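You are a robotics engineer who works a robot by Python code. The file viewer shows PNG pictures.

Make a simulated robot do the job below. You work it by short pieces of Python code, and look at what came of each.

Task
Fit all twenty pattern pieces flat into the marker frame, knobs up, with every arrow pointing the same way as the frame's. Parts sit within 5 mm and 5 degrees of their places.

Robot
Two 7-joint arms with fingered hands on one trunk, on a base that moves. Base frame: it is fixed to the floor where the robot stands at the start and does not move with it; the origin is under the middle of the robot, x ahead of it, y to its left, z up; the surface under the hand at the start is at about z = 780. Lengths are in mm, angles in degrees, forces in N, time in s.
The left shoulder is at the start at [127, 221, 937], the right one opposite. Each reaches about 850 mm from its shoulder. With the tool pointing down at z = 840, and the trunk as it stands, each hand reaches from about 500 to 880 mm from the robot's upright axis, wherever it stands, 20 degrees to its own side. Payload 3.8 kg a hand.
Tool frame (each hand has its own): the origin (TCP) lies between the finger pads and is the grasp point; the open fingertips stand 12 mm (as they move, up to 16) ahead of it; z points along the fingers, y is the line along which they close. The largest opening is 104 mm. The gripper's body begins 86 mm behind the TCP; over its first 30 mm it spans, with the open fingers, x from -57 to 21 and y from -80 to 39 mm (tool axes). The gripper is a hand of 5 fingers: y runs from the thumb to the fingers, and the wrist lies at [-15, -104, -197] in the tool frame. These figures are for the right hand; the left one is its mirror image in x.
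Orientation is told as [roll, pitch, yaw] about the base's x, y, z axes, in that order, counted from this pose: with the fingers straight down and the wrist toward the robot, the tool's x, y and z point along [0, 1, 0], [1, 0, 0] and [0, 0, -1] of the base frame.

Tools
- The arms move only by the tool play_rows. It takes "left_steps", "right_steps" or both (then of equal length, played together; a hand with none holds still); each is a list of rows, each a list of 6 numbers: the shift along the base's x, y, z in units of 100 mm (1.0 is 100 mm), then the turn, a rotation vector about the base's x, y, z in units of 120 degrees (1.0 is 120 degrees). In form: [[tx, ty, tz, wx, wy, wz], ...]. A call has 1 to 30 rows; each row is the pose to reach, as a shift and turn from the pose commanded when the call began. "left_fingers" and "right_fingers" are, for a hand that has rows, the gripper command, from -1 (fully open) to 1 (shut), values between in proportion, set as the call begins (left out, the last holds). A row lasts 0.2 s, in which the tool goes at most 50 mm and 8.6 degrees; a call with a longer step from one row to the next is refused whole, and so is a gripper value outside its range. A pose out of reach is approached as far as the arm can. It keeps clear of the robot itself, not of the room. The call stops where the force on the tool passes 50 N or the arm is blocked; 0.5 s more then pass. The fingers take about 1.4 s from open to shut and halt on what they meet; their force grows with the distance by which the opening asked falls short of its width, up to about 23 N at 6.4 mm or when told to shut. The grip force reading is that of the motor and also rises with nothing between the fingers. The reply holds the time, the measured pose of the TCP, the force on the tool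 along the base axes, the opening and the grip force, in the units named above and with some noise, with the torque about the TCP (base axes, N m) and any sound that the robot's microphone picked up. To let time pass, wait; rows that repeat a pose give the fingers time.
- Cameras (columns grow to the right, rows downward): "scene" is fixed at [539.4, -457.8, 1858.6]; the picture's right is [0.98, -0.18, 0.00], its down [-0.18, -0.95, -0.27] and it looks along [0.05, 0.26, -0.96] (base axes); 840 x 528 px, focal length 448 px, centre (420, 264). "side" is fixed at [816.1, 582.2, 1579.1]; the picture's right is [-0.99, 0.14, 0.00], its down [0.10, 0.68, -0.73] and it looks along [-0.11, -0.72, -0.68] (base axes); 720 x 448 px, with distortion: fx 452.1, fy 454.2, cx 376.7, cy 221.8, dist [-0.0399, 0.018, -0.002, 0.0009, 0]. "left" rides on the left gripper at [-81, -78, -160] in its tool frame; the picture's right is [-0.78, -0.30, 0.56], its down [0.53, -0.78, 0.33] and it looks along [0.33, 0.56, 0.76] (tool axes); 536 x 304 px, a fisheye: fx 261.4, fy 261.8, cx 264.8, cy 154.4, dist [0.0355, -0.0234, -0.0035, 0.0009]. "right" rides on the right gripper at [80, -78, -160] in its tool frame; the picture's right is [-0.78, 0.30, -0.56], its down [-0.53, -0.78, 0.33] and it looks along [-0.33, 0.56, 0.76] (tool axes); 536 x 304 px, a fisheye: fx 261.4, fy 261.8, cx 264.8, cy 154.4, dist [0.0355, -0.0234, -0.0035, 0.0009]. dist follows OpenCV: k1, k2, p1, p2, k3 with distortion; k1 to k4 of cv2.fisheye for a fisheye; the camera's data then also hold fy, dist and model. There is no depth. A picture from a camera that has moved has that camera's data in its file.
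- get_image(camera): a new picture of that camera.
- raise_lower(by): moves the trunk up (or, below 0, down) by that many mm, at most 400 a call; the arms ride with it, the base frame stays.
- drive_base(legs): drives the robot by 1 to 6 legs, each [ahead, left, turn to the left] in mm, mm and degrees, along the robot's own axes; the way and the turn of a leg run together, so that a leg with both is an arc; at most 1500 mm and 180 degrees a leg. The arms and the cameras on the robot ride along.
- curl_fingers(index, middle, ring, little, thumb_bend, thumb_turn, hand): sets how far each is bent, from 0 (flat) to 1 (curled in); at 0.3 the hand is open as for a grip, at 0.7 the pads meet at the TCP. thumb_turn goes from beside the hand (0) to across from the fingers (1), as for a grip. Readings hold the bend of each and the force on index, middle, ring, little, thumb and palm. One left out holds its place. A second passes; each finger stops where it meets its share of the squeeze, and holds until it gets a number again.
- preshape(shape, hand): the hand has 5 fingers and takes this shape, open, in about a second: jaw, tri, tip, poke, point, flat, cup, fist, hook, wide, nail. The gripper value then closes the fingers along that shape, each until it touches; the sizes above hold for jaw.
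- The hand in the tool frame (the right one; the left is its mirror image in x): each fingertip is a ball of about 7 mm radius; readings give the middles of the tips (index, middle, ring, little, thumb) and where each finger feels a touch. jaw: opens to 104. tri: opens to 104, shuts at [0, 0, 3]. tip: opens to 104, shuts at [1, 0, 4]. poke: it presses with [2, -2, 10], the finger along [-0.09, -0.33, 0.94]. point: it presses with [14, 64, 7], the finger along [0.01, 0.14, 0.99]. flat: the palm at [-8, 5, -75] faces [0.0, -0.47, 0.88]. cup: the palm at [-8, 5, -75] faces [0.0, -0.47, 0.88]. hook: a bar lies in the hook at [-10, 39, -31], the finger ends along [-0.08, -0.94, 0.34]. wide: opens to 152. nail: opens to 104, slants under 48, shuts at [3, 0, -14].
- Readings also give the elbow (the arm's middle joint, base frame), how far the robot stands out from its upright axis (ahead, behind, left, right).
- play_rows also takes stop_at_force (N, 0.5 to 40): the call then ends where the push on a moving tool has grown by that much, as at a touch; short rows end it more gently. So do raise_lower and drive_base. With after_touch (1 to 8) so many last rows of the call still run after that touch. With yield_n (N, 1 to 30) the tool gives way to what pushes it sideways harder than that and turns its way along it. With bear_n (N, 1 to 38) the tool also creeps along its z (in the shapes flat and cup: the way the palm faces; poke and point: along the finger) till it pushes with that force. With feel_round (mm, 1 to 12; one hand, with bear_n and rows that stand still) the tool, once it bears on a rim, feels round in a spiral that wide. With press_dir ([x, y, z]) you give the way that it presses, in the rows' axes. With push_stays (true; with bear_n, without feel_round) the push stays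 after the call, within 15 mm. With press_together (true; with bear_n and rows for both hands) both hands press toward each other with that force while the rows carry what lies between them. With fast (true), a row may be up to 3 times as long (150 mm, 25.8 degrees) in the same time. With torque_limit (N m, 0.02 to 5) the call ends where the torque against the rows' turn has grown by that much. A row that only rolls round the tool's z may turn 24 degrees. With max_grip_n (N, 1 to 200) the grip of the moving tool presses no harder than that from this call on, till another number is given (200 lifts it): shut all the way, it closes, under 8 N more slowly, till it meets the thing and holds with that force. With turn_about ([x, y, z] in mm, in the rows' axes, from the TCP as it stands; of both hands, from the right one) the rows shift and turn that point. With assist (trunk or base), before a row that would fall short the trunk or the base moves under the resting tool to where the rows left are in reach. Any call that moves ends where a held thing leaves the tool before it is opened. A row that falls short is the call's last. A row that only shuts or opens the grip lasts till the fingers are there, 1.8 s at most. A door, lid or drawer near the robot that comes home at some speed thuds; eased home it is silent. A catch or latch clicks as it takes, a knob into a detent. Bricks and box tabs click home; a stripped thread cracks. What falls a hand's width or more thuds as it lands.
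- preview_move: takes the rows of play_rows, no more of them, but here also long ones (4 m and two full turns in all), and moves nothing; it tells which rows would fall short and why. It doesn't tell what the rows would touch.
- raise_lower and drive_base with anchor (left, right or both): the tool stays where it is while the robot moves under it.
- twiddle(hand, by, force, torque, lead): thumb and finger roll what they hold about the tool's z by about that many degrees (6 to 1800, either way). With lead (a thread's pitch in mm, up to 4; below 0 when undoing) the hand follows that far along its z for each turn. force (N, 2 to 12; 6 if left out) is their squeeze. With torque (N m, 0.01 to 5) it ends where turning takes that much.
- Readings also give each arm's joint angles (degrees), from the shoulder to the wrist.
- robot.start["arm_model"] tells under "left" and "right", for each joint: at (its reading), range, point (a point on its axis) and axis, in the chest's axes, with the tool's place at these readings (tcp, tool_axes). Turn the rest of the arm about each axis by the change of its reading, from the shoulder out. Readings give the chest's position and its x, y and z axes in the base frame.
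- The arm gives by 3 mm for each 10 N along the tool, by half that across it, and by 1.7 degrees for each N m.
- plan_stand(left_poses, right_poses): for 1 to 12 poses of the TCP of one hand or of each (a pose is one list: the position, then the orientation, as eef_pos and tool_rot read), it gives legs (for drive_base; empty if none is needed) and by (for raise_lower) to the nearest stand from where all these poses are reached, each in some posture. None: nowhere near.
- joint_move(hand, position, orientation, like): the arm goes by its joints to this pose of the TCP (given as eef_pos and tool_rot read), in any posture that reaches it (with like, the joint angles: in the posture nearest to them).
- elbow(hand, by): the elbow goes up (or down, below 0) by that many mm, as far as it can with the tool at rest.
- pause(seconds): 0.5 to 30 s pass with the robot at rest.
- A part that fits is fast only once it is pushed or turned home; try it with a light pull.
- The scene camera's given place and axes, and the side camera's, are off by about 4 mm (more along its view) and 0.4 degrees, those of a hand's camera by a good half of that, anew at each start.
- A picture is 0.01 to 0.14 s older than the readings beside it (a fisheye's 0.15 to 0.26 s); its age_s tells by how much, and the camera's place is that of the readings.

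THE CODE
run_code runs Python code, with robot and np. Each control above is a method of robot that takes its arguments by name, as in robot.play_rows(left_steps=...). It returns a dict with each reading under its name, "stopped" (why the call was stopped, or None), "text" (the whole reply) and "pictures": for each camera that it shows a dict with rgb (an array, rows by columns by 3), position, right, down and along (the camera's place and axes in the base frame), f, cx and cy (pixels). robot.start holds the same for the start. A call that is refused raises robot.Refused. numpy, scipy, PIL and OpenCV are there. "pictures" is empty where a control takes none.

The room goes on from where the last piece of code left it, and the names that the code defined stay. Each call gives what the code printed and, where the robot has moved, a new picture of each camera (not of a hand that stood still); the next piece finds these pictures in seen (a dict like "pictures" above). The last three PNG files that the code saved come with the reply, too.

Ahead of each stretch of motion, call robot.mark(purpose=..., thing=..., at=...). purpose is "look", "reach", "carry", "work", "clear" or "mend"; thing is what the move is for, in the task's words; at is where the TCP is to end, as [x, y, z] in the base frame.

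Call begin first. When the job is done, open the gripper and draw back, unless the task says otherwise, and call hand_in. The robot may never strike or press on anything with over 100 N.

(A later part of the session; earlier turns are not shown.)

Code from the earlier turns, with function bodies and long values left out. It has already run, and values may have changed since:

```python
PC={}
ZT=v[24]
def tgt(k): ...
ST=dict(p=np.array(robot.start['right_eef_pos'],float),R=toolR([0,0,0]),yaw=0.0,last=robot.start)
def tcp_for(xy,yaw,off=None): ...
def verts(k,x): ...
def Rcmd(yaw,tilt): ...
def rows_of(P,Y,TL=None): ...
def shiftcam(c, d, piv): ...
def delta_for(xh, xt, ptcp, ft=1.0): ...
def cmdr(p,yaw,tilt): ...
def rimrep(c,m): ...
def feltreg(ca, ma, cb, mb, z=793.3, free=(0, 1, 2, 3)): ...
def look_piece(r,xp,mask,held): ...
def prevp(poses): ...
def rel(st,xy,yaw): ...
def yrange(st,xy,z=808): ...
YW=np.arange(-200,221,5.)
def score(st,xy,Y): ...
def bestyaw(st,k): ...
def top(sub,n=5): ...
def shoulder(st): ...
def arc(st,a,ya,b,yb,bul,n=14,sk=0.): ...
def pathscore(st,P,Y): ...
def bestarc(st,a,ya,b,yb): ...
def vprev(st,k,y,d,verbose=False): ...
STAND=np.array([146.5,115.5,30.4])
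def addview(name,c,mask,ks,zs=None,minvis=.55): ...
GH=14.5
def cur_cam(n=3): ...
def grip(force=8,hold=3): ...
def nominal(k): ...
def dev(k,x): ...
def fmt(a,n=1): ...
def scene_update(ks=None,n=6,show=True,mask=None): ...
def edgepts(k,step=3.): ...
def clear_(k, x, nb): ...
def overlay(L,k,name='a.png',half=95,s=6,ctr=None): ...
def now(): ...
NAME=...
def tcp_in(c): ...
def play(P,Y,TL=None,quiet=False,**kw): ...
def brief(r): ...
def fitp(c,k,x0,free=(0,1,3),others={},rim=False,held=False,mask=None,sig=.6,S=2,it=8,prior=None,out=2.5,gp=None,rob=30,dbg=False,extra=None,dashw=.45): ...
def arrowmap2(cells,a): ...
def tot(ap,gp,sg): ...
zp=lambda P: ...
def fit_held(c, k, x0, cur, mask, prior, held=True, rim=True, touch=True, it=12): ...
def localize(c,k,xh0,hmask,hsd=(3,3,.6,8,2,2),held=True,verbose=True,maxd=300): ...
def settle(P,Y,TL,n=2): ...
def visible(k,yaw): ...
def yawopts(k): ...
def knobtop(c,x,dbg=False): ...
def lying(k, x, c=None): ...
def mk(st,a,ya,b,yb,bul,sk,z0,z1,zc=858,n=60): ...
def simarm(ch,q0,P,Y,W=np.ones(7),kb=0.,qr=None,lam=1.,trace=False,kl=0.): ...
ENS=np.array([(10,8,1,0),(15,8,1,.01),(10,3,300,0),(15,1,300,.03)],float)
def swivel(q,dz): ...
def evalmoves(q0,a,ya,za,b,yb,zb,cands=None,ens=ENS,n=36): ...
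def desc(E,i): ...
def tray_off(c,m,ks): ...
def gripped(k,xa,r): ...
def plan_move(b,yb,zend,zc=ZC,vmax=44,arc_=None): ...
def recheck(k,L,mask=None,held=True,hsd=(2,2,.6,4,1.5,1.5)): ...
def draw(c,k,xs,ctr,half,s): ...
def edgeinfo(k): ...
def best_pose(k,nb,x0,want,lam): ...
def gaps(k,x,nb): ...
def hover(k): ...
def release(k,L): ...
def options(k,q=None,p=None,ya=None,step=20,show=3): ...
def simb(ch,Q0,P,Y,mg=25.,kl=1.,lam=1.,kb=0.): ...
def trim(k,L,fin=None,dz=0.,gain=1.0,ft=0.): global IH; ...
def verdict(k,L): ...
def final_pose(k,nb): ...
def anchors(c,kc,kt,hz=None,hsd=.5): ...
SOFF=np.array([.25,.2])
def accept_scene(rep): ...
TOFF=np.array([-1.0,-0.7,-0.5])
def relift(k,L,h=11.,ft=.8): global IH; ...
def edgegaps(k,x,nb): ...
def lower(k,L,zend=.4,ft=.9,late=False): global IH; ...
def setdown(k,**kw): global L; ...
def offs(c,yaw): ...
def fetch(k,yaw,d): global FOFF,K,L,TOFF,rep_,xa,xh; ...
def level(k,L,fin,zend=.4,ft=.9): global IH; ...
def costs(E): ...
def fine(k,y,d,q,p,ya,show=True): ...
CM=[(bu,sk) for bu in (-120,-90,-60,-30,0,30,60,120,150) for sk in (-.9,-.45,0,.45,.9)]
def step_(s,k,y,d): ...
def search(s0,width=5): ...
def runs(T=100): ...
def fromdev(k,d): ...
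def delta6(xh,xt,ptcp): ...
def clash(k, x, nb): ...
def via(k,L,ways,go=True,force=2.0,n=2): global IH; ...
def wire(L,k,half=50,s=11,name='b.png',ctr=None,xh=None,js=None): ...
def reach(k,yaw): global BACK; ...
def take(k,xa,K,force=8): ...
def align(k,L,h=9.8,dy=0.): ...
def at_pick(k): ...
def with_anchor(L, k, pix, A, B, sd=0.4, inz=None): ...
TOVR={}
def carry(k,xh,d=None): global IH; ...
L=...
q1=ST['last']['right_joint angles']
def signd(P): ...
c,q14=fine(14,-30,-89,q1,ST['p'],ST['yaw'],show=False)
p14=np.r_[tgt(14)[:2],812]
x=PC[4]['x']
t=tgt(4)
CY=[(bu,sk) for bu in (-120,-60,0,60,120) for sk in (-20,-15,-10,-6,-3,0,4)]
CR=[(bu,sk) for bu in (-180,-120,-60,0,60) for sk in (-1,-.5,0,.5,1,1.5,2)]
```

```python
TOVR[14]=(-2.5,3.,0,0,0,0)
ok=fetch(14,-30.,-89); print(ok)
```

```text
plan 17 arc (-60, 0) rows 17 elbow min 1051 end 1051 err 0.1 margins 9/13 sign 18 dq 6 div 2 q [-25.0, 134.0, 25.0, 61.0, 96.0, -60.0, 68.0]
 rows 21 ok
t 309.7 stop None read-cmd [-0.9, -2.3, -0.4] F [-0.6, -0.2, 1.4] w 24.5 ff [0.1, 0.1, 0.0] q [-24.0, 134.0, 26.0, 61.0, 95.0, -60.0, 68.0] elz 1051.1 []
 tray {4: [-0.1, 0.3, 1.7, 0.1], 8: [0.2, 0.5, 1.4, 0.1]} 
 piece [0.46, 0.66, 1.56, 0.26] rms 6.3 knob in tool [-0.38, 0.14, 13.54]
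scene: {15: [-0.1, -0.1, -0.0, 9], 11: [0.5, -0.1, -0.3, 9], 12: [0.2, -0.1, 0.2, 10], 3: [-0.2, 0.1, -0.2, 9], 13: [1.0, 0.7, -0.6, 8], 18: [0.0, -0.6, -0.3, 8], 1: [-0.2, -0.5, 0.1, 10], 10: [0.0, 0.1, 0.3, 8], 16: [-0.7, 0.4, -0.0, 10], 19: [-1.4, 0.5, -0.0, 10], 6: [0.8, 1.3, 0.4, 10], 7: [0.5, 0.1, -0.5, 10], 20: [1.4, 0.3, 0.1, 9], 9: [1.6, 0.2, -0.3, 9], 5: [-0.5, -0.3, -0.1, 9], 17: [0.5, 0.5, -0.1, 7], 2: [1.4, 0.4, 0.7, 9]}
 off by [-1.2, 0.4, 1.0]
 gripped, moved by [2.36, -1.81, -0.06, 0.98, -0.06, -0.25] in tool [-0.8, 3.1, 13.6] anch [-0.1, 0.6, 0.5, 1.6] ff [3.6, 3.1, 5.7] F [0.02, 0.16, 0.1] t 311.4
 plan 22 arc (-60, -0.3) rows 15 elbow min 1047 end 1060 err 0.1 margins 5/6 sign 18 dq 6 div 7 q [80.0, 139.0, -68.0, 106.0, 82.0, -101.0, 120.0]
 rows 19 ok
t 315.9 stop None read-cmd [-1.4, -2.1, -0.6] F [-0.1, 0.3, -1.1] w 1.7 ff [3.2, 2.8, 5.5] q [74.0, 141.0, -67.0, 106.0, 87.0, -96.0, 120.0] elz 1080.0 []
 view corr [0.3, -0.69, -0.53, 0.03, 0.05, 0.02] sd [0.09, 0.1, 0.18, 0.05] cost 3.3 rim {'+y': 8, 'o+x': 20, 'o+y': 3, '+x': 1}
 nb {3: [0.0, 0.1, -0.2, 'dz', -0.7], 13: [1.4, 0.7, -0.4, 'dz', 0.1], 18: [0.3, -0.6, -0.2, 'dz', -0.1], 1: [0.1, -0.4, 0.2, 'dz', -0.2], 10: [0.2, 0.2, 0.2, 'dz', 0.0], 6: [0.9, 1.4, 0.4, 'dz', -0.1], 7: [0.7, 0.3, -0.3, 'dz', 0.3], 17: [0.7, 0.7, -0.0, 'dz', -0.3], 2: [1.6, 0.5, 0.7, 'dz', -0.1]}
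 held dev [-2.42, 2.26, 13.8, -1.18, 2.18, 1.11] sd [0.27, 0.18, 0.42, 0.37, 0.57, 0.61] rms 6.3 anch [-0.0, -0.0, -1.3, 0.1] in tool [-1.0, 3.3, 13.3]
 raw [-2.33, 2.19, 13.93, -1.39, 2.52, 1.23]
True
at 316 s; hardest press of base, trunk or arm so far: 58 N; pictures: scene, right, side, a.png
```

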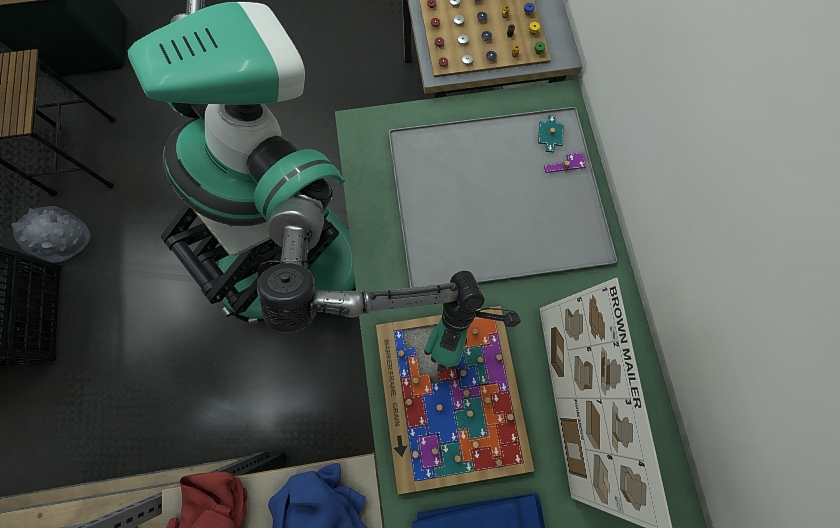

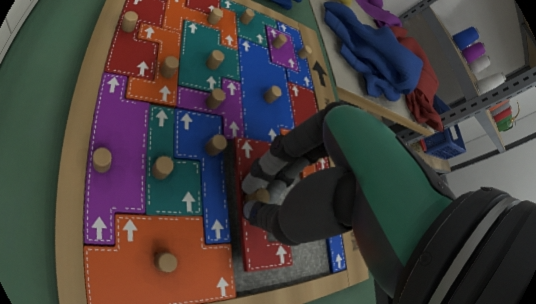

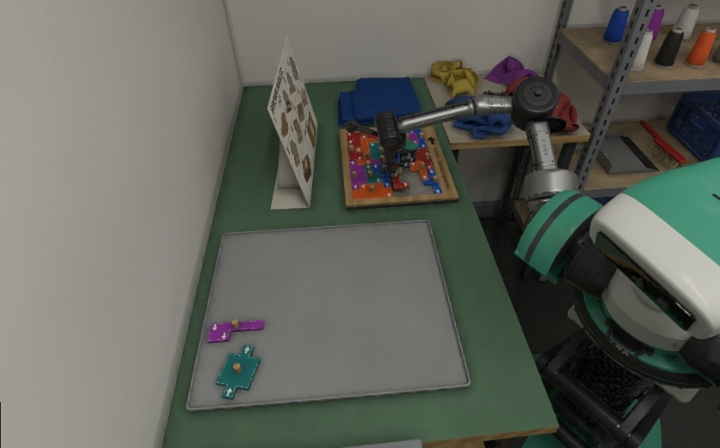

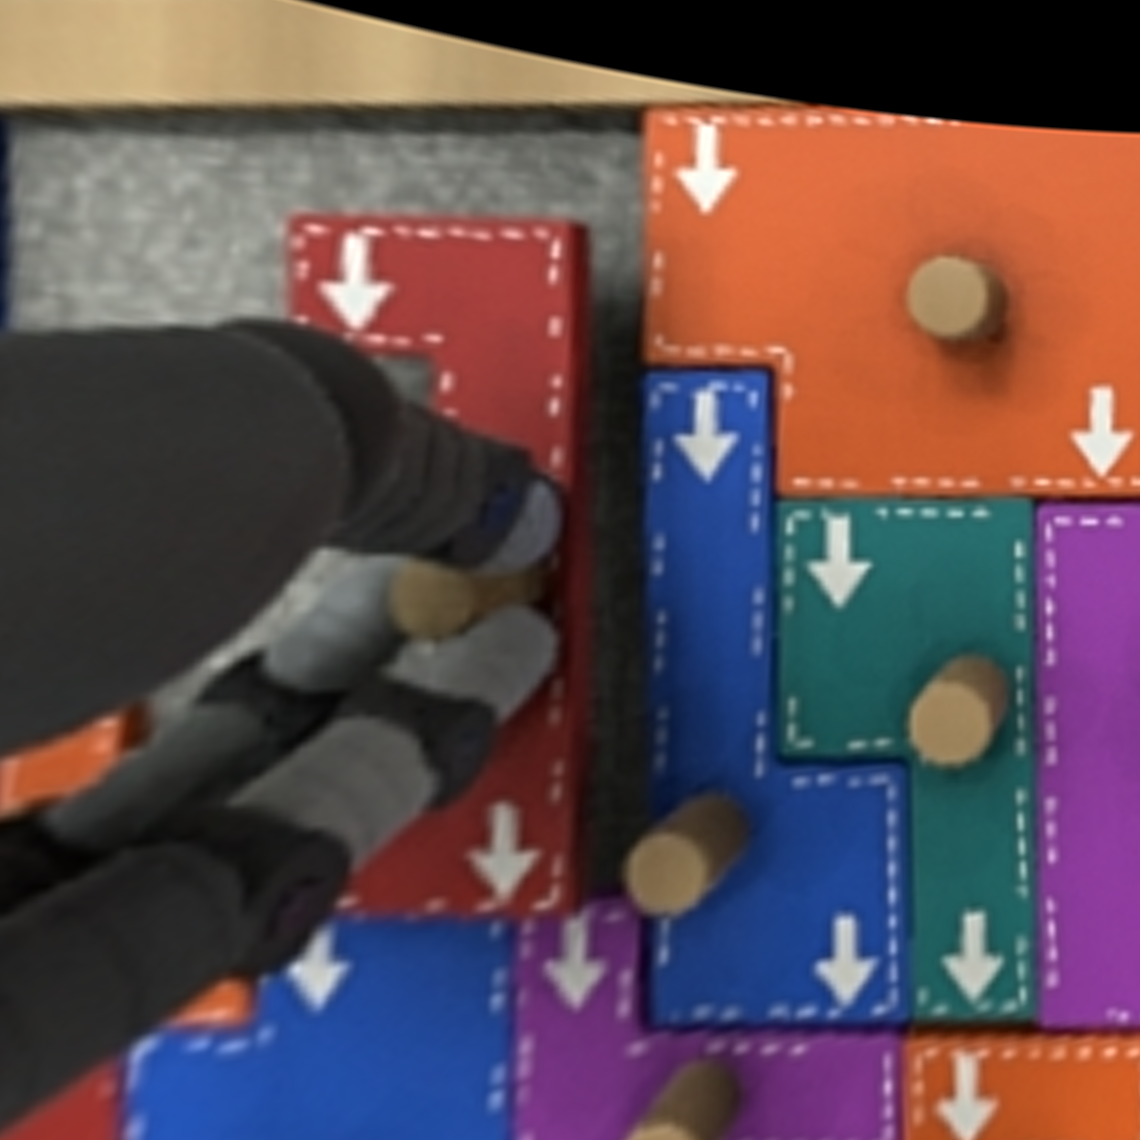

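```python
r=via(14,L,[(-2.3,2.4,12.6,-.8,1.6,.8),(-2.,2.6,10.3,-.2,.8,.4),(-1.8,2.6,7.8,0,.4,.2),(-1.6,2.4,5.3,0,.3,.1),(-1.,1.8,3.2,.1,.2,.1),(.2,.9,1.9,.15,.2,.1),(1.1,.4,1.3,.2,.2,.1)]); L=recheck(14,L); overlay(L,14)
```

```text
(-2.3, 2.4, 12.6, -0.8, 1.6, 0.8) above by 4.0
   (-2.0, 2.6, 10.3, -0.2, 0.8, 0.4) above by 2.5
   (-1.8, 2.6, 7.8, 0, 0.4, 0.2) above by 0.4
   (-1.6, 2.4, 5.3, 0, 0.3, 0.1) ('deep 2.0', {13: 3.2, 7: 3.3, 17: 3.7, 2: 3.7})
   (-1.0, 1.8, 3.2, 0.1, 0.2, 0.1) ('deep 4.0', {13: 2.6, 7: 2.7, 17: 3.2, 2: 3.2})
   (0.2, 0.9, 1.9, 0.15, 0.2, 0.1) ('deep 5.3', {13: 1.7, 7: 1.8, 17: 2.0, 2: 2.0})
   (1.1, 0.4, 1.3, 0.2, 0.2, 0.1) ('deep 5.9', {13: 1.1, 7: 1.3, 17: 1.1, 2: 1.1})
every row is in reach
right fingertips at the last pose, as now bent (base frame): [[631.0, -413.0, 810.0], [613.0, -406.0, 809.0], [605.0, -382.0, 877.0], [594.0, -376.0, 882.0], [631.0, -392.0, 810.
t 317.8 stop None read-cmd [-0.7, -2.3, -0.7] F [1.1, -0.5, 0.8] w 1.7 ff [3.3, 3.2, 5.7] q [74.0, 141.0, -69.0, 108.0, 84.0, -93.0, 123.0] elz 1078.5 []
 view corr [0.25, -0.75, -0.71, -0.02, -0.09, -0.09] sd [0.09, 0.11, 0.19, 0.05] cost 4.4 rim {'+y': 6, 'o+x': 20, '+x': 4}
 nb {3: [0.1, 0.3, -0.2, 'dz', -0.9], 13: [1.3, 0.6, -0.3, 'dz', -0.1], 18: [0.4, -0.5, -0.1, 'dz', -0.5], 1: [0.1, -0.3, 0.2, 'dz', -0.1], 10: [0.2, 0.2, 0.2, 'dz', -0.1], 6: [0.9, 1.3, 0.4, 'dz', -0.1], 7: [0.8, 0.3, -0.4, 'dz', 0.3], 17: [0.6, 0.7, 0.0, 'dz', -0.1], 2: [1.5, 0.4, 0.8, 'dz', 0.0]}
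 held dev [1.33, 0.28, 1.08, 1.28, -0.42, -0.47] sd [0.26, 0.22, 0.42, 0.39, 0.64, 0.68] rms 7.7 anch [-0.5, 0.6, -0.4, 0.4] in tool [-0.7, 3.2, 13.3]
 gaps {'-y': 0.5, '+x': 0.6, '+y': 4.9, '-x': 3.4}
at 318 s; hardest press of base, trunk or arm so far: 58 N; pictures: scene, right, side, a.png
```

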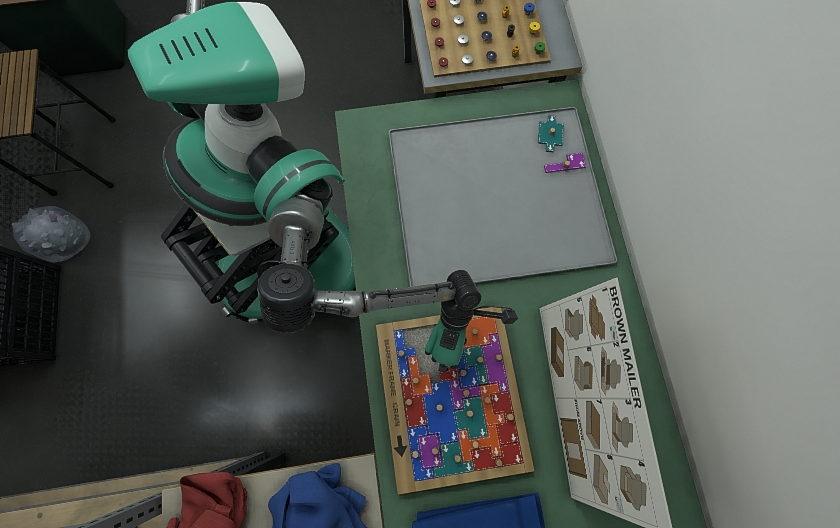

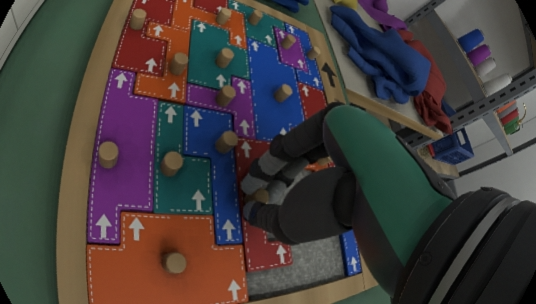

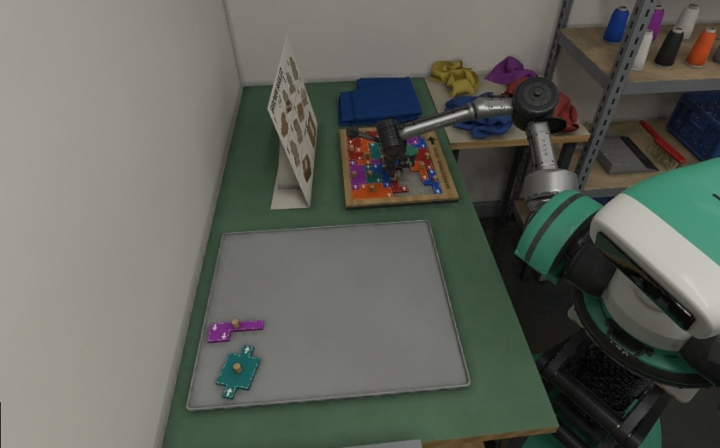

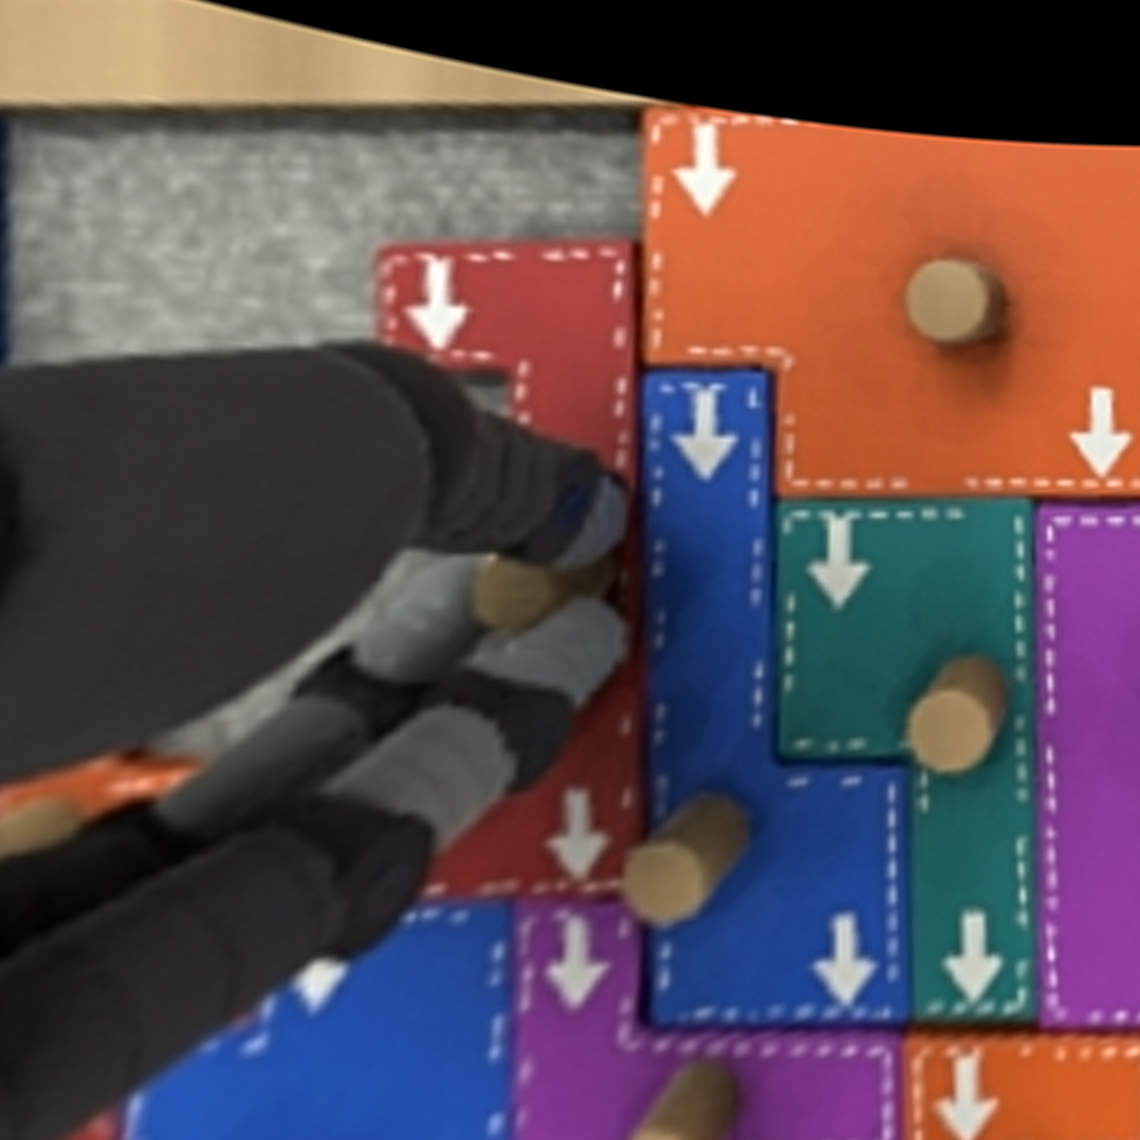

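```python
r=via(14,L,[(1.8,.2,.7,.7,-.3,-.3),(2.15,.15,.4,.3,-.2,-.2)],n=1,force=3.); L=recheck(14,L); d=dev(14,L['xh'])
if d[2]<1.8 and d[0]>1.4 and abs(d[3]-.3)<.6 and abs(d[1])<.6: L=release(14,L); print('released')
overlay(L,14)
```

```text
(1.8, 0.2, 0.7, 0.7, -0.3, -0.3) ('deep 6.8', {13: 0.6, 7: 1.0, 17: 0.6, 2: 0.5})
   (2.15, 0.15, 0.4, 0.3, -0.2, -0.2) ('deep 6.9', {13: 0.8, 7: 1.0, 17: 0.0, 2: -0.1})
every row is in reach
right fingertips at the last pose, as now bent (base frame): [[632.0, -413.0, 809.0], [614.0, -405.0, 809.0], [606.0, -382.0, 877.0], [596.0, -376.0, 882.0], [632.0, -393.0, 810.
t 318.7 stop None read-cmd [-1.7, -1.9, 0.3] F [0.5, 0.2, 0.3] w 1.8 ff [3.7, 3.2, 5.9] q [74.0, 141.0, -68.0, 107.0, 84.0, -94.0, 123.0] elz 1080.6 []
 view corr [-0.74, -0.71, -0.41, 0.12, -0.25, 0.07] sd [0.09, 0.11, 0.2, 0.05] cost 6.3 rim {'+y': 6, 'o+x': 20, '+x': 3}
 nb {3: [0.0, 0.2, -0.3, 'dz', -1.1], 13: [1.4, 0.7, -0.3, 'dz', -0.4], 18: [0.4, -0.6, -0.1, 'dz', -0.7], 1: [0.1, -0.3, 0.2, 'dz', -0.2], 10: [0.2, 0.2, 0.3, 'dz', 0.0], 6: [0.9, 1.3, 0.5, 'dz', 0.1], 7: [0.8, 0.3, -0.3, 'dz', 0.2], 17: [0.5, 0.7, 0.0, 'dz', -0.0], 2: [1.6, 0.4, 0.8, 'dz', 0.0]}
 held dev [0.99, 0.4, 0.42, 1.49, -1.01, -0.33] sd [0.26, 0.23, 0.43, 0.38, 0.63, 0.71] rms 8.1 anch [-1.3, -0.3, -0.3, 0.1] in tool [-1.0, 3.1, 13.6]
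 gaps {'-y': 0.4, '+x': 0.8, '+y': 5.4, '-x': 3.3}
at 319 s; hardest press of base, trunk or arm so far: 58 N; pictures: scene, side, a.png
```

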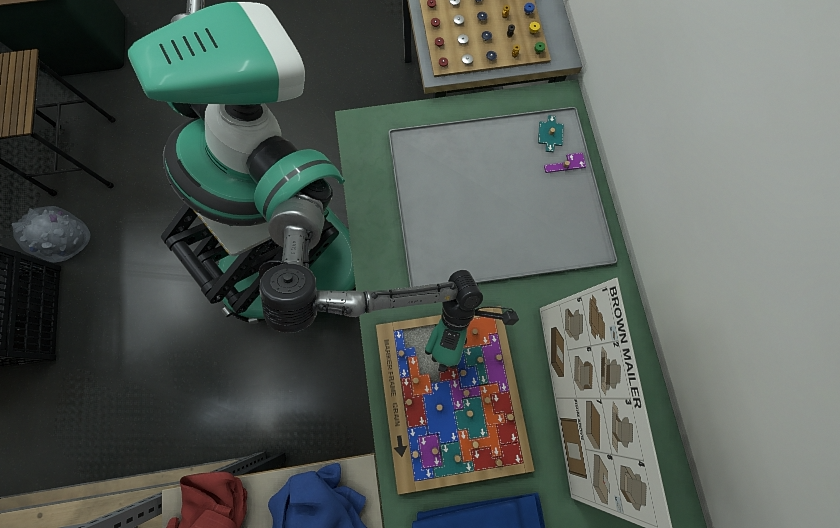

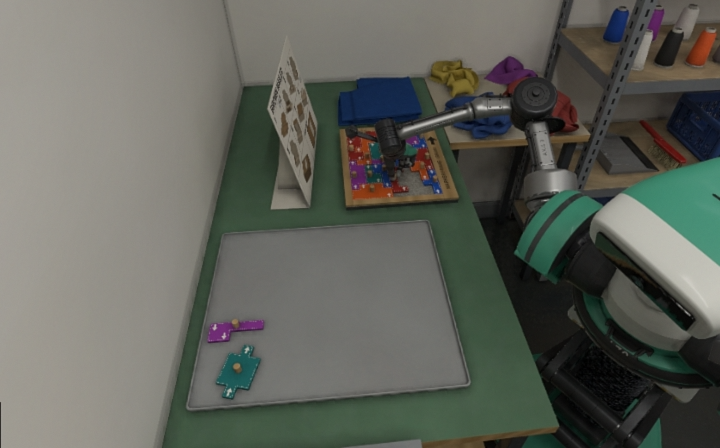

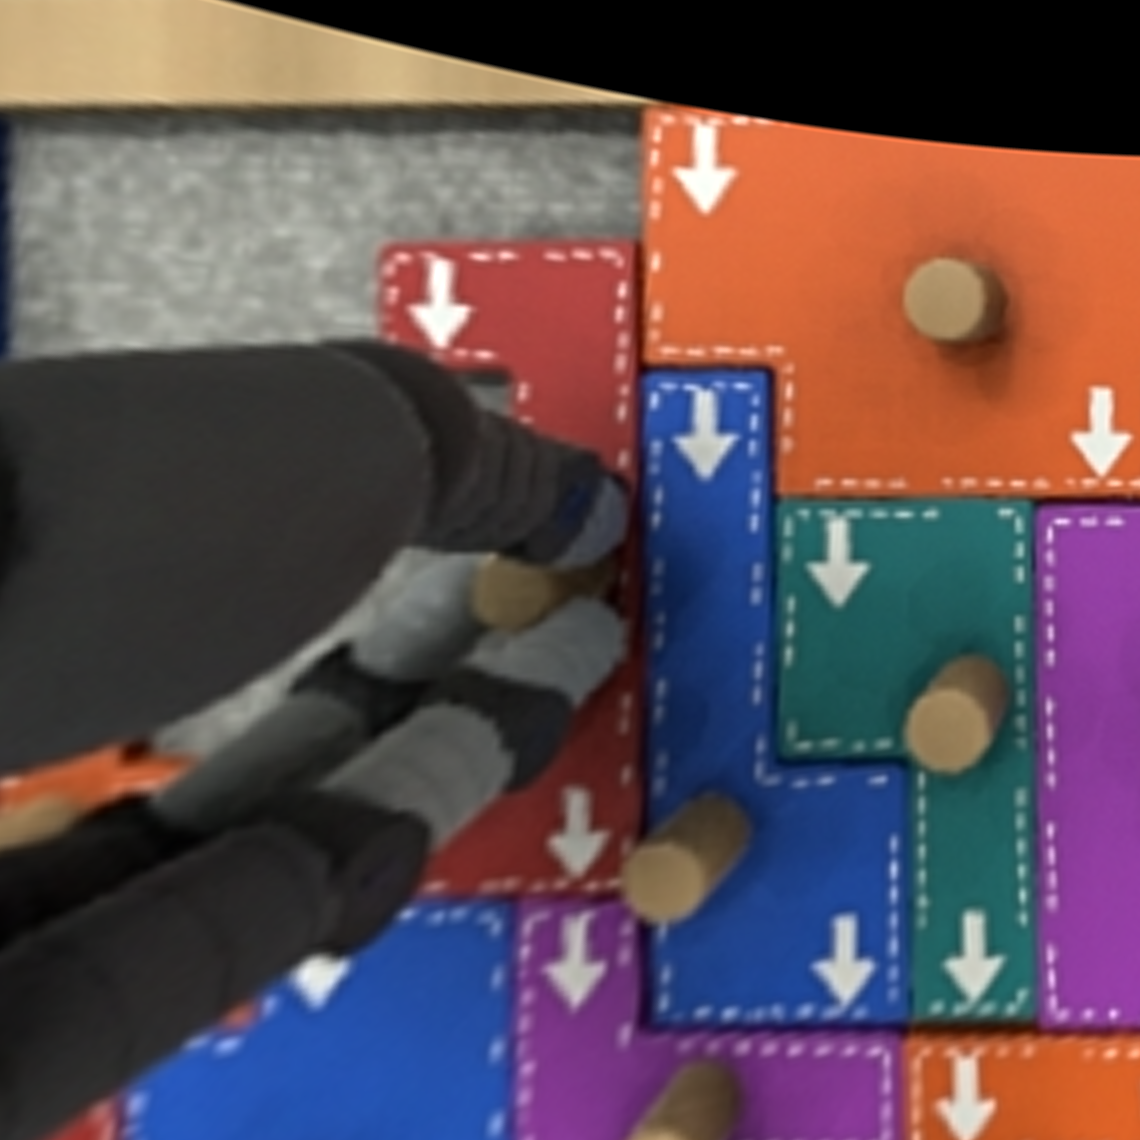

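```python
d=dev(14,L['xh'])
r=via(14,L,[tuple(np.round(d+[.7,-.1,.15,-.3,.2,0],2).tolist()),tuple(np.round(d+[1.25,-.2,.1,-.5,.3,0],2).tolist())],n=1,force=3.); L=recheck(14,L); d=dev(14,L['xh'])
if d[2]<1.8 and d[0]>1.3: L=release(14,L); print('released')
overlay(L,14)
```

```text
(1.69, 0.3, 0.57, 1.19, -0.81, -0.33) ('deep 7.4', {13: 0.3, 7: 0.9, 17: 1.0, 2: 0.3})
   (2.24, 0.2, 0.52, 0.99, -0.71, -0.33) ('deep 7.3', {13: 0.3, 7: 0.9, 17: 0.3, 2: -0.1})
every row is in reach
right fingertips at the last pose, as now bent (base frame): [[633.0, -413.0, 809.0], [616.0, -405.0, 809.0], [608.0, -383.0, 877.0], [598.0, -377.0, 882.0], [633.0, -393.0, 810.
t 319.8 stop None read-cmd [-3.2, -2.2, -0.8] F [-1.3, 1.1, -0.1] w 2.1 ff [4.2, 5.5, 6.7] q [73.0, 140.0, -68.0, 106.0, 85.0, -94.0, 123.0] elz 1080.7 []
 view corr [-0.6, -1.3, -0.32, -0.32, -0.12, -0.1] sd [0.09, 0.11, 0.19, 0.05] cost 6.3 rim {'+y': 6, 'o+x': 19, '+x': 4}
 nb {3: [0.0, 0.2, -0.3, 'dz', -0.7], 13: [1.4, 0.4, -0.4, 'dz', -0.2], 18: [0.4, -0.5, -0.2, 'dz', -0.4], 1: [0.1, -0.3, 0.2, 'dz', -0.1], 10: [0.2, 0.3, 0.3, 'dz', -0.0], 6: [0.9, 1.4, 0.4, 'dz', 0.1], 7: [0.9, 0.2, -0.2, 'dz', -0.0], 17: [0.6, 0.7, 0.1, 'dz', -0.1], 2: [1.8, 0.6, 0.4, 'dz', -0.1]}
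 held dev [1.7, -0.28, 0.57, 1.37, -0.03, 1.23] sd [0.26, 0.27, 0.43, 0.46, 0.79, 0.78] rms 7.4 anch [-0.2, -0.1] in tool [-1.6, 3.3, 13.6]
 gaps {'-y': 0.2, '+x': 0.4, '+y': 4.6, '-x': 3.1}
t 321.5 stop None read-cmd [-0.3, -2.4, -1.4] F [0.9, 0.0, -0.6] w 25.0 ff [0.0, 0.0, 0.0] q [73.0, 140.0, -68.0, 106.0, 85.0, -94.0, 123.0] elz 1077.9 []
 view corr [0.4, -1.93, -0.33, -0.26, -0.12, -0.14] sd [0.1, 0.14, 0.25, 0.05] cost 3.9 rim {'+y': 6, 'o+x': 19, '+x': 4}
 nb {3: [0.1, 0.2, -0.3, 'dz', -0.8], 13: [1.4, 0.3, -0.3, 'dz', -0.3], 18: [0.5, -0.5, -0.1, 'dz', -0.3], 1: [0.2, -0.4, 0.2, 'dz', -0.1], 10: [0.2, 0.2, 0.3, 'dz', -0.1], 6: [0.9, 1.3, 0.4, 'dz', 0.0], 7: [0.9, 0.1, -0.1, 'dz', -0.1], 17: [0.5, 0.6, 0.1, 'dz', -0.0], 2: [1.9, 0.5, 0.3, 'dz', 0.3]}
released
at 322 s; hardest press of base, trunk or arm so far: 58 N; pictures: scene, right, side, a.png
```

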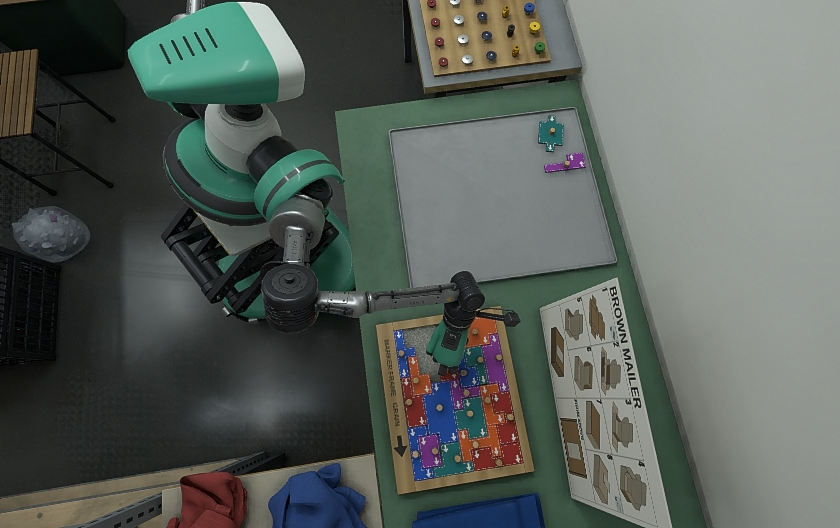

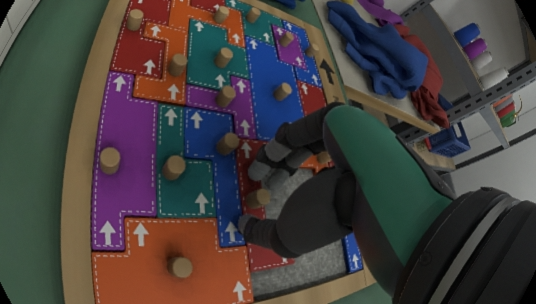

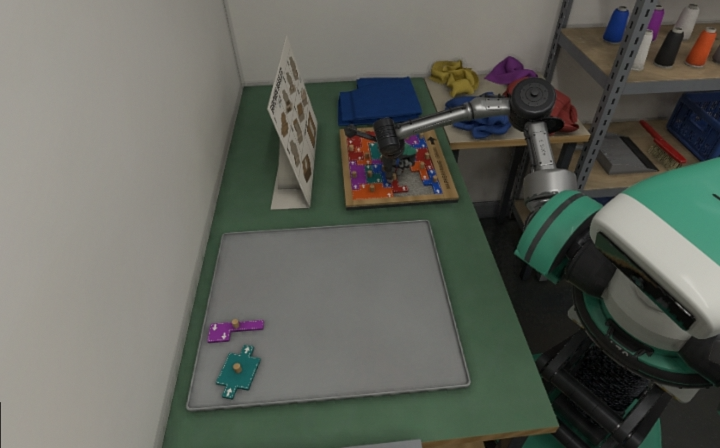

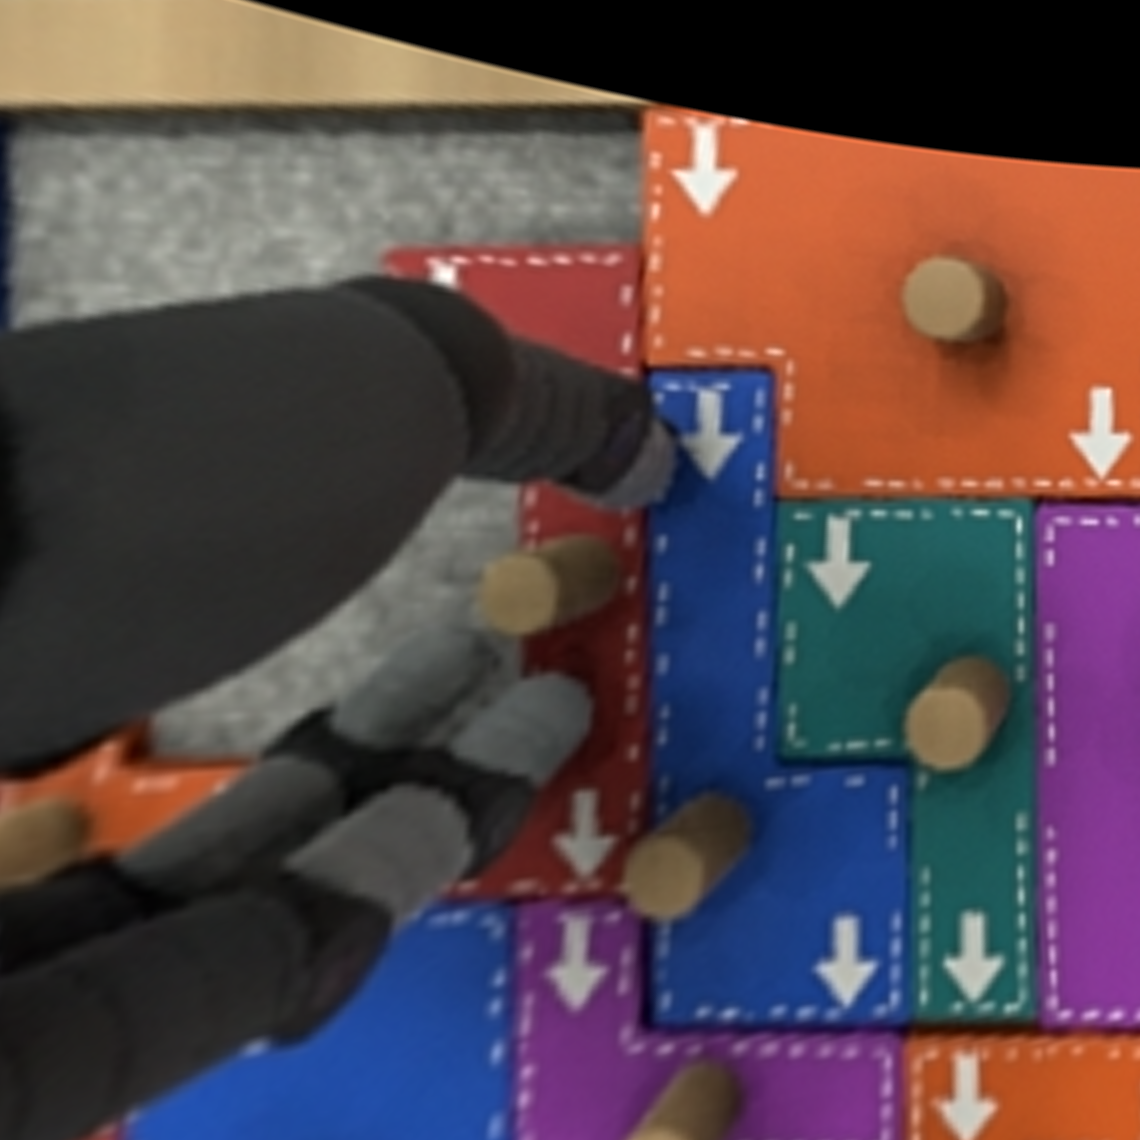

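```python
q1=ST['last']['right_joint angles']; x=PC[4]['x']; t=tgt(4); CR=[(bu,sk) for bu in (-30,0,30,60) for sk in (.7,1,1.25,1.5)]
for y in (45,50):
    A=evalmoves(q1,ST['p'],ST['yaw'],ST['p'][2],x,y,806,CR,ENS,36); ca=costs(A)
    for i in np.argsort(ca)[:5]:
        B=evalmoves(A['q'][i],x,y,806,t,y+16,826,CM,ENS,24); cb=costs(B); j=cb.argmin()
        print(y,round(ca[i]),desc(A,i),'\n     ',round(cb[j]),desc(B,j))
```

```text
45 38 arc (60, 1) rows 25 elbow min 906 end 906 err 0.1 margins 6/30 sign 28 dq 6 div 10 q [103.0, 46.0, -49.0, 48.0, 73.0, -73.0, -21.0] 
      33 arc (30, -0.9) rows 17 elbow min 915 end 965 err 0.1 margins 6/6 sign 28 dq 10 div 3 q [106.0, 141.0, -78.0, 76.0, 132.0, -100.0, -89.0]
45 38 arc (30, 1) rows 25 elbow min 908 end 908 err 0.2 margins 6/30 sign 28 dq 6 div 12 q [104.0, 47.0, -51.0, 48.0, 75.0, -73.0, -20.0] 
      32 arc (30, -0.9) rows 17 elbow min 918 end 962 err 0.1 margins 6/6 sign 28 dq 10 div 3 q [108.0, 141.0, -77.0, 76.0, 130.0, -101.0, -88.0]
45 39 arc (60, 1.25) rows 26 elbow min 911 end 911 err 0.1 margins 6/30 sign 28 dq 7 div 12 q [106.0, 47.0, -55.0, 48.0, 78.0, -72.0, -20.0] 
      32 arc (30, -0.45) rows 17 elbow min 922 end 960 err 0.1 margins 6/6 sign 28 dq 9 div 2 q [109.0, 141.0, -77.0, 76.0, 129.0, -101.0, -88.0]
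45 39 arc (0, 1) rows 25 elbow min 909 end 909 err 0.2 margins 4/30 sign 28 dq 7 div 15 q [106.0, 47.0, -55.0, 48.0, 78.0, -72.0, -20.0] 
      32 arc (30, -0.45) rows 17 elbow min 922 end 960 err 0.1 margins 6/6 sign 28 dq 9 div 2 q [109.0, 141.0, -77.0, 76.0, 129.0, -101.0, -88.0]
45 39 arc (30, 1.25) rows 26 elbow min 913 end 913 err 0.1 margins 5/30 sign 28 dq 7 div 14 q [107.0, 48.0, -58.0, 48.0, 80.0, -71.0, -20.0] 
      31 arc (30, 0.9) rows 17 elbow min 926 end 961 err 0.1 margins 6/6 sign 28 dq 9 div 2 q [110.0, 141.0, -77.0, 76.0, 129.0, -102.0, -88.0]
50 37 arc (30, 0.7) rows 24 elbow min 907 end 909 err 0.3 margins 6/25 sign 27 dq 8 div 10 q [104.0, 44.0, -45.0, 43.0, 74.0, -75.0, -28.0] 
      30 arc (60, 0.9) rows 18 elbow min 914 end 994 err 0.3 margins 6/6 sign 27 dq 10 div 2 q [99.0, 141.0, -80.0, 74.0, 139.0, -99.0, -97.0]
50 37 arc (60, 0.7) rows 24 elbow min 907 end 908 err 0.2 margins 6/25 sign 27 dq 6 div 9 q [103.0, 43.0, -43.0, 43.0, 72.0, -76.0, -29.0] 
      31 arc (60, -0.9) rows 18 elbow min 910 end 991 err 0.5 margins 7/7 sign 27 dq 11 div 2 q [99.0, 140.0, -80.0, 74.0, 138.0, -99.0, -97.0]
50 37 arc (0, 0.7) rows 24 elbow min 906 end 910 err 0.4 margins 5/25 sign 27 dq 10 div 12 q [105.0, 44.0, -48.0, 43.0, 76.0, -75.0, -28.0] 
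      30 arc (60, 0.9) rows 18 elbow min 918 end 989 err 0.2 margins 7/7 sign 27 dq 8 div 1 q [101.0, 140.0, -79.0, 74.0, 137.0, -100.0, -96.0]
50 37 arc (60, 1) rows 26 elbow min 913 end 913 err 0.2 margins 6/25 sign 27 dq 6 div 11 q [105.0, 45.0, -50.0, 43.0, 77.0, -74.0, -28.0] 
      30 arc (60, 0.9) rows 18 elbow min 920 end 987 err 0.2 margins 7/7 sign 27 dq 8 div 0 q [102.0, 140.0, -79.0, 74.0, 135.0, -101.0, -95.0]
50 38 arc (30, 1) rows 26 elbow min 914 end 914 err 0.2 margins 5/25 sign 27 dq 7 div 13 q [106.0, 45.0, -53.0, 43.0, 79.0, -73.0, -28.0] 
      29 arc (30, 0.9) rows 17 elbow min 922 end 979 err 0.1 margins 7/7 sign 27 dq 10 div 0 q [104.0, 140.0, -78.0, 74.0, 133.0, -102.0, -94.0]
at 322 s; hardest press of base, trunk or arm so far: 58 N; pictures: none, as the robot has not moved
```

```python
ARC=None
def reach(k,yaw):
    global ARC
    x=PC[k]['x']; b=tcp_for(x,yaw)-TOFF[:2]; z=ZT+GH-TOFF[2]; P,Y,TL,ok=plan_move(b,yaw,z,arc_=ARC); ARC=None
    if not ok: return None
    robot.mark(purpose='reach',thing=NAME[k]+' pattern piece',at=[float(b[0]),float(b[1]),float(z)])
    return play(*settle(P,Y,TL,2))
ARC=(30,1.2); TOVR[4]=(1.7,.8,0,.3,0,0)
ok=fetch(4,49.,16); print(ok)
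```

```text
plan 39 arc (30, 1.2) rows 27 elbow min 917 end 917 err 0.2 margins 5/26 sign 26 dq 7 div 14 q [108.0, 46.0, -58.0, 44.0, 82.0, -72.0, -26.0]
 rows 30 ok
t 328.6 stop None read-cmd [-0.3, -2.0, -0.4] F [0.0, -0.7, -0.1] w 25.0 ff [0.1, 0.1, 0.0] q [109.0, 46.0, -58.0, 44.0, 82.0, -72.0, -26.0] elz 927.2 []
 tray {8: [0.4, 2.1, 1.8, -0.1]} 
 piece [1.17, 1.37, 1.42, -0.08] rms 5.9 knob in tool [-0.41, 0.39, 13.68]
scene: {15: [-0.1, -0.1, 0.0, 9], 11: [0.5, -0.0, -0.3, 9], 12: [0.2, -0.1, 0.2, 10], 3: [-0.2, 0.1, -0.2, 9], 13: [1.1, 0.1, -0.6, 8], 18: [0.0, -0.6, -0.3, 8], 1: [-0.2, -0.6, 0.1, 10], 10: [0.0, 0.1, 0.3, 9], 16: [-0.7, 0.4, -0.0, 10], 19: [-1.4, 0.4, -0.0, 10], 6: [0.8, 1.3, 0.4, 10], 7: [0.5, -0.1, -0.4, 10], 20: [1.4, 0.3, 0.1, 9], 9: [1.6, 0.2, -0.3, 9], 5: [-0.5, -0.3, -0.1, 9], 17: [0.5, 0.4, 0.1, 7], 2: [1.6, 0.4, 0.2, 10], 14: [1.9, -0.5, 0.6, 9]}
 off by [-0.4, -1.0, 0.8]
 gripped, moved by [1.53, 1.22, -0.05, -0.01, 0.14, -0.14] in tool [-0.8, 2.3, 13.7] anch [-0.4, -0.2] ff [4.2, 3.7, 7.4] F [-0.02, -0.12, 0.04] t 330.7
 plan 30 arc (0, -0.9) rows 17 elbow min 927 end 958 err 0.1 margins 7/8 sign 26 dq 9 div 1 q [110.0, 139.0, -76.0, 74.0, 128.0, -105.0, -91.0]
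 rows 21 ok
t 335.4 stop None read-cmd [-1.9, -3.5, -1.7] F [0.4, -0.9, -0.6] w 5.4 ff [4.7, 5.0, 7.2] q [112.0, 139.0, -75.0, 74.0, 126.0, -107.0, -90.0] elz 947.9 []
 view corr [-1.18, -1.17, -1.31, -0.2, -0.1, 0.15] sd [0.1, 0.18, 0.22, 0.08] cost 7.3 rim {'+y': 6, 'o-x': 14, '-x': 3, 'o+y': 14}
 nb {9: [1.4, 0.2, -0.2, 'dz', 0.5], 5: [-0.7, -0.5, 0.1, 'dz', -0.4], 2: [1.7, 0.5, 0.2, 'dz', 1.4]}
 held dev [0.77, -0.28, 12.86, 1.47, -1.38, 0.66] sd [0.24, 0.12, 0.39, 0.28, 0.46, 0.56] rms 5.8 anch [0.0, 0.7, -0.2, 0.3] in tool [-0.9, 2.5, 13.6]
 raw [0.73, -0.3, 12.92, 1.42, -1.48, 0.73]
True
at 335 s; hardest press of base, trunk or arm so far: 58 N; pictures: scene, right, side, a.png
```

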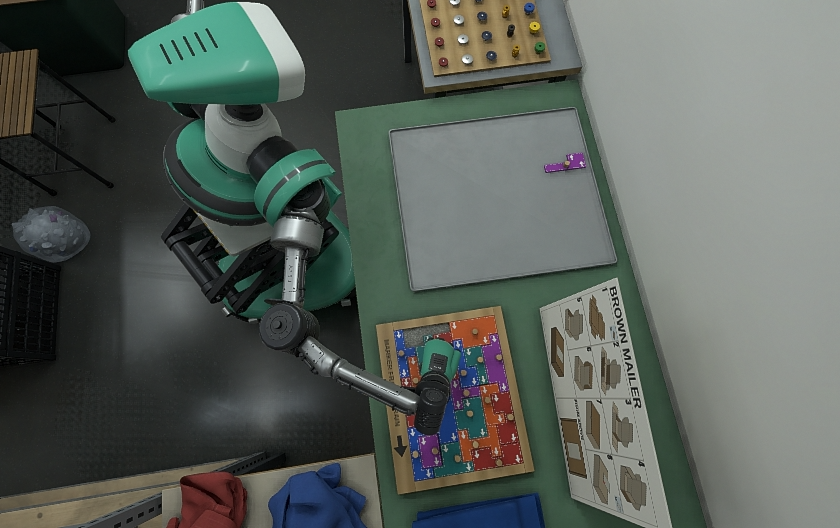

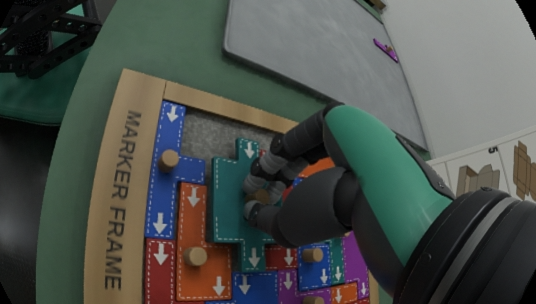

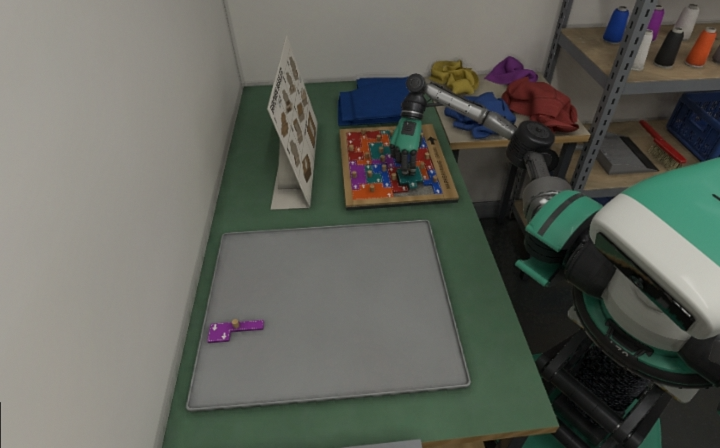

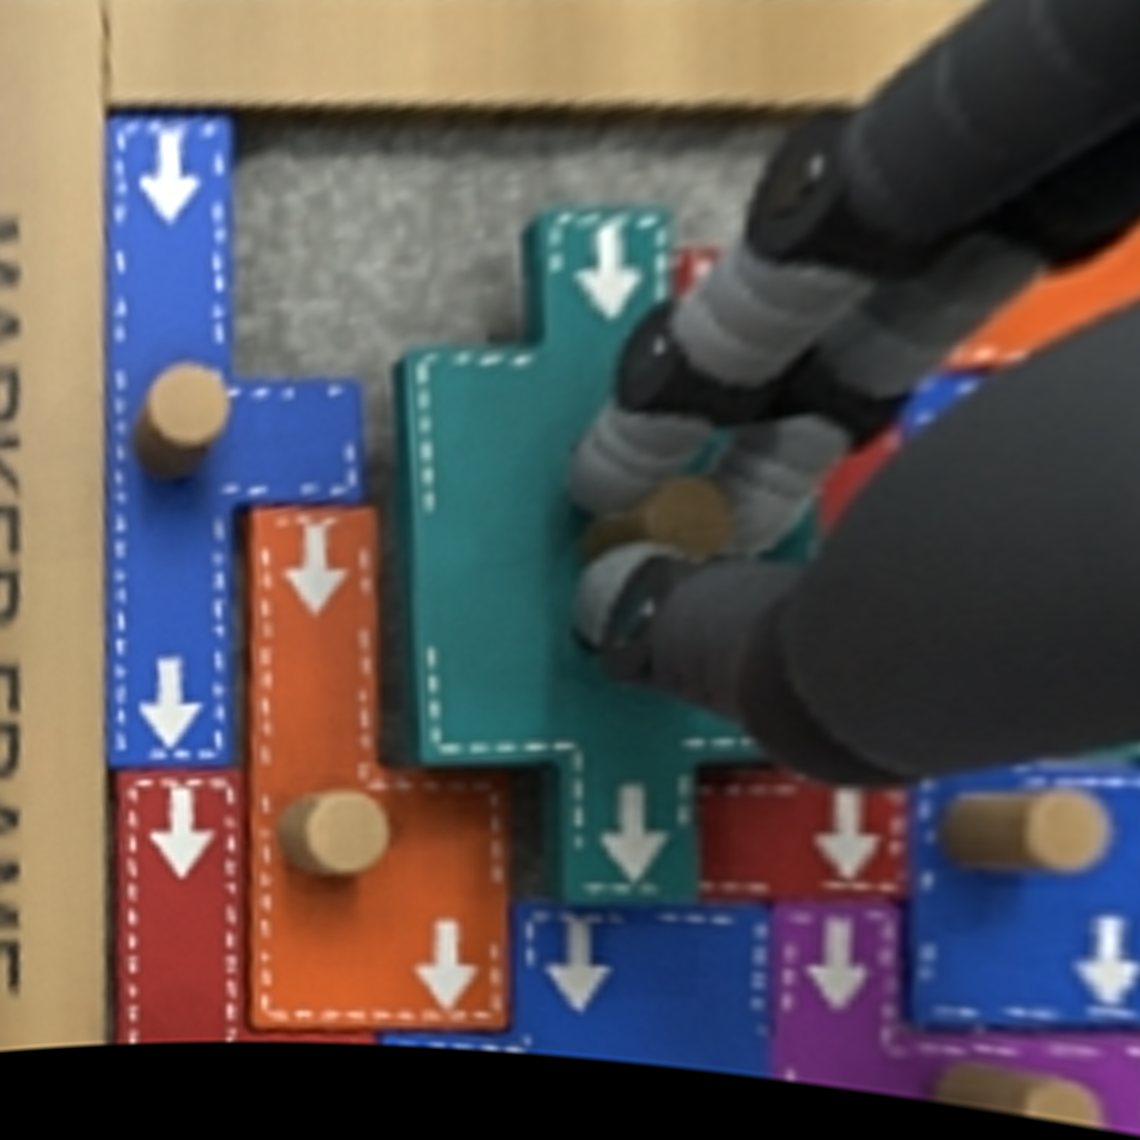

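```python
print({k:fmt(dev(k,L['cur'][k])[[0,1,3]],2) for k in (9,13,14,5,2,17)},SOFF)
xb=best_pose(4,L['cur'],fromdev(4,(1.8,0,0,.3,0,0)),2.5,.01); print(fmt(dev(4,xb),2),gaps(4,xb,L['cur']))
for w in [(1.9,.6,9,.4,2.5,0),(1.9,.6,8,.4,2.5,0),(1.9,-.3,7,.4,2.5,0),(1.9,-.6,6,.4,2.5,0),(1.9,-.6,5,.4,2.2,0),(1.9,-.5,3.5,.4,1.5,0)]: print(w,clash(4,fromdev(4,w),L['cur']))
```

```text
{9: [1.41, 0.18, -0.15], 13: [1.37, 0.27, -0.45], 14: [1.9, -0.27, 1.0], 5: [-0.7, -0.46, 0.05], 2: [1.7, 0.47, 0.2], 17: [0.64, 0.61, 0.11]} [0.25 0.2 ]
[1.54, -0.19, 0.0, 0.47, 0.0, 0.0] {'-y': 0.9, '+x': 1.3, '+y': 0.7, '-x': 1.4}
(1.9, 0.6, 9, 0.4, 2.5, 0) ('deep 0.4', {13: 2.0, 9: 2.2, 14: 1.8})
(1.9, 0.6, 8, 0.4, 2.5, 0) ('deep 1.4', {13: 2.0, 9: 2.0, 14: 1.6})
(1.9, -0.3, 7, 0.4, 2.5, 0) ('deep 2.4', {13: 1.1, 9: 1.1, 14: 1.4})
(1.9, -0.6, 6, 0.4, 2.5, 0) ('deep 3.4', {13: 0.8, 9: 0.8, 5: 3.9, 14: 1.1})
(1.9, -0.6, 5, 0.4, 2.2, 0) ('deep 4.1', {13: 0.7, 9: 0.8, 5: 3.8, 14: 0.9})
(1.9, -0.5, 3.5, 0.4, 1.5, 0) ('deep 4.9', {13: 0.7, 9: 0.8, 5: 3.8, 14: 0.9})
at 335 s; hardest press of base, trunk or arm so far: 58 N; pictures: none, as the robot has not moved
```

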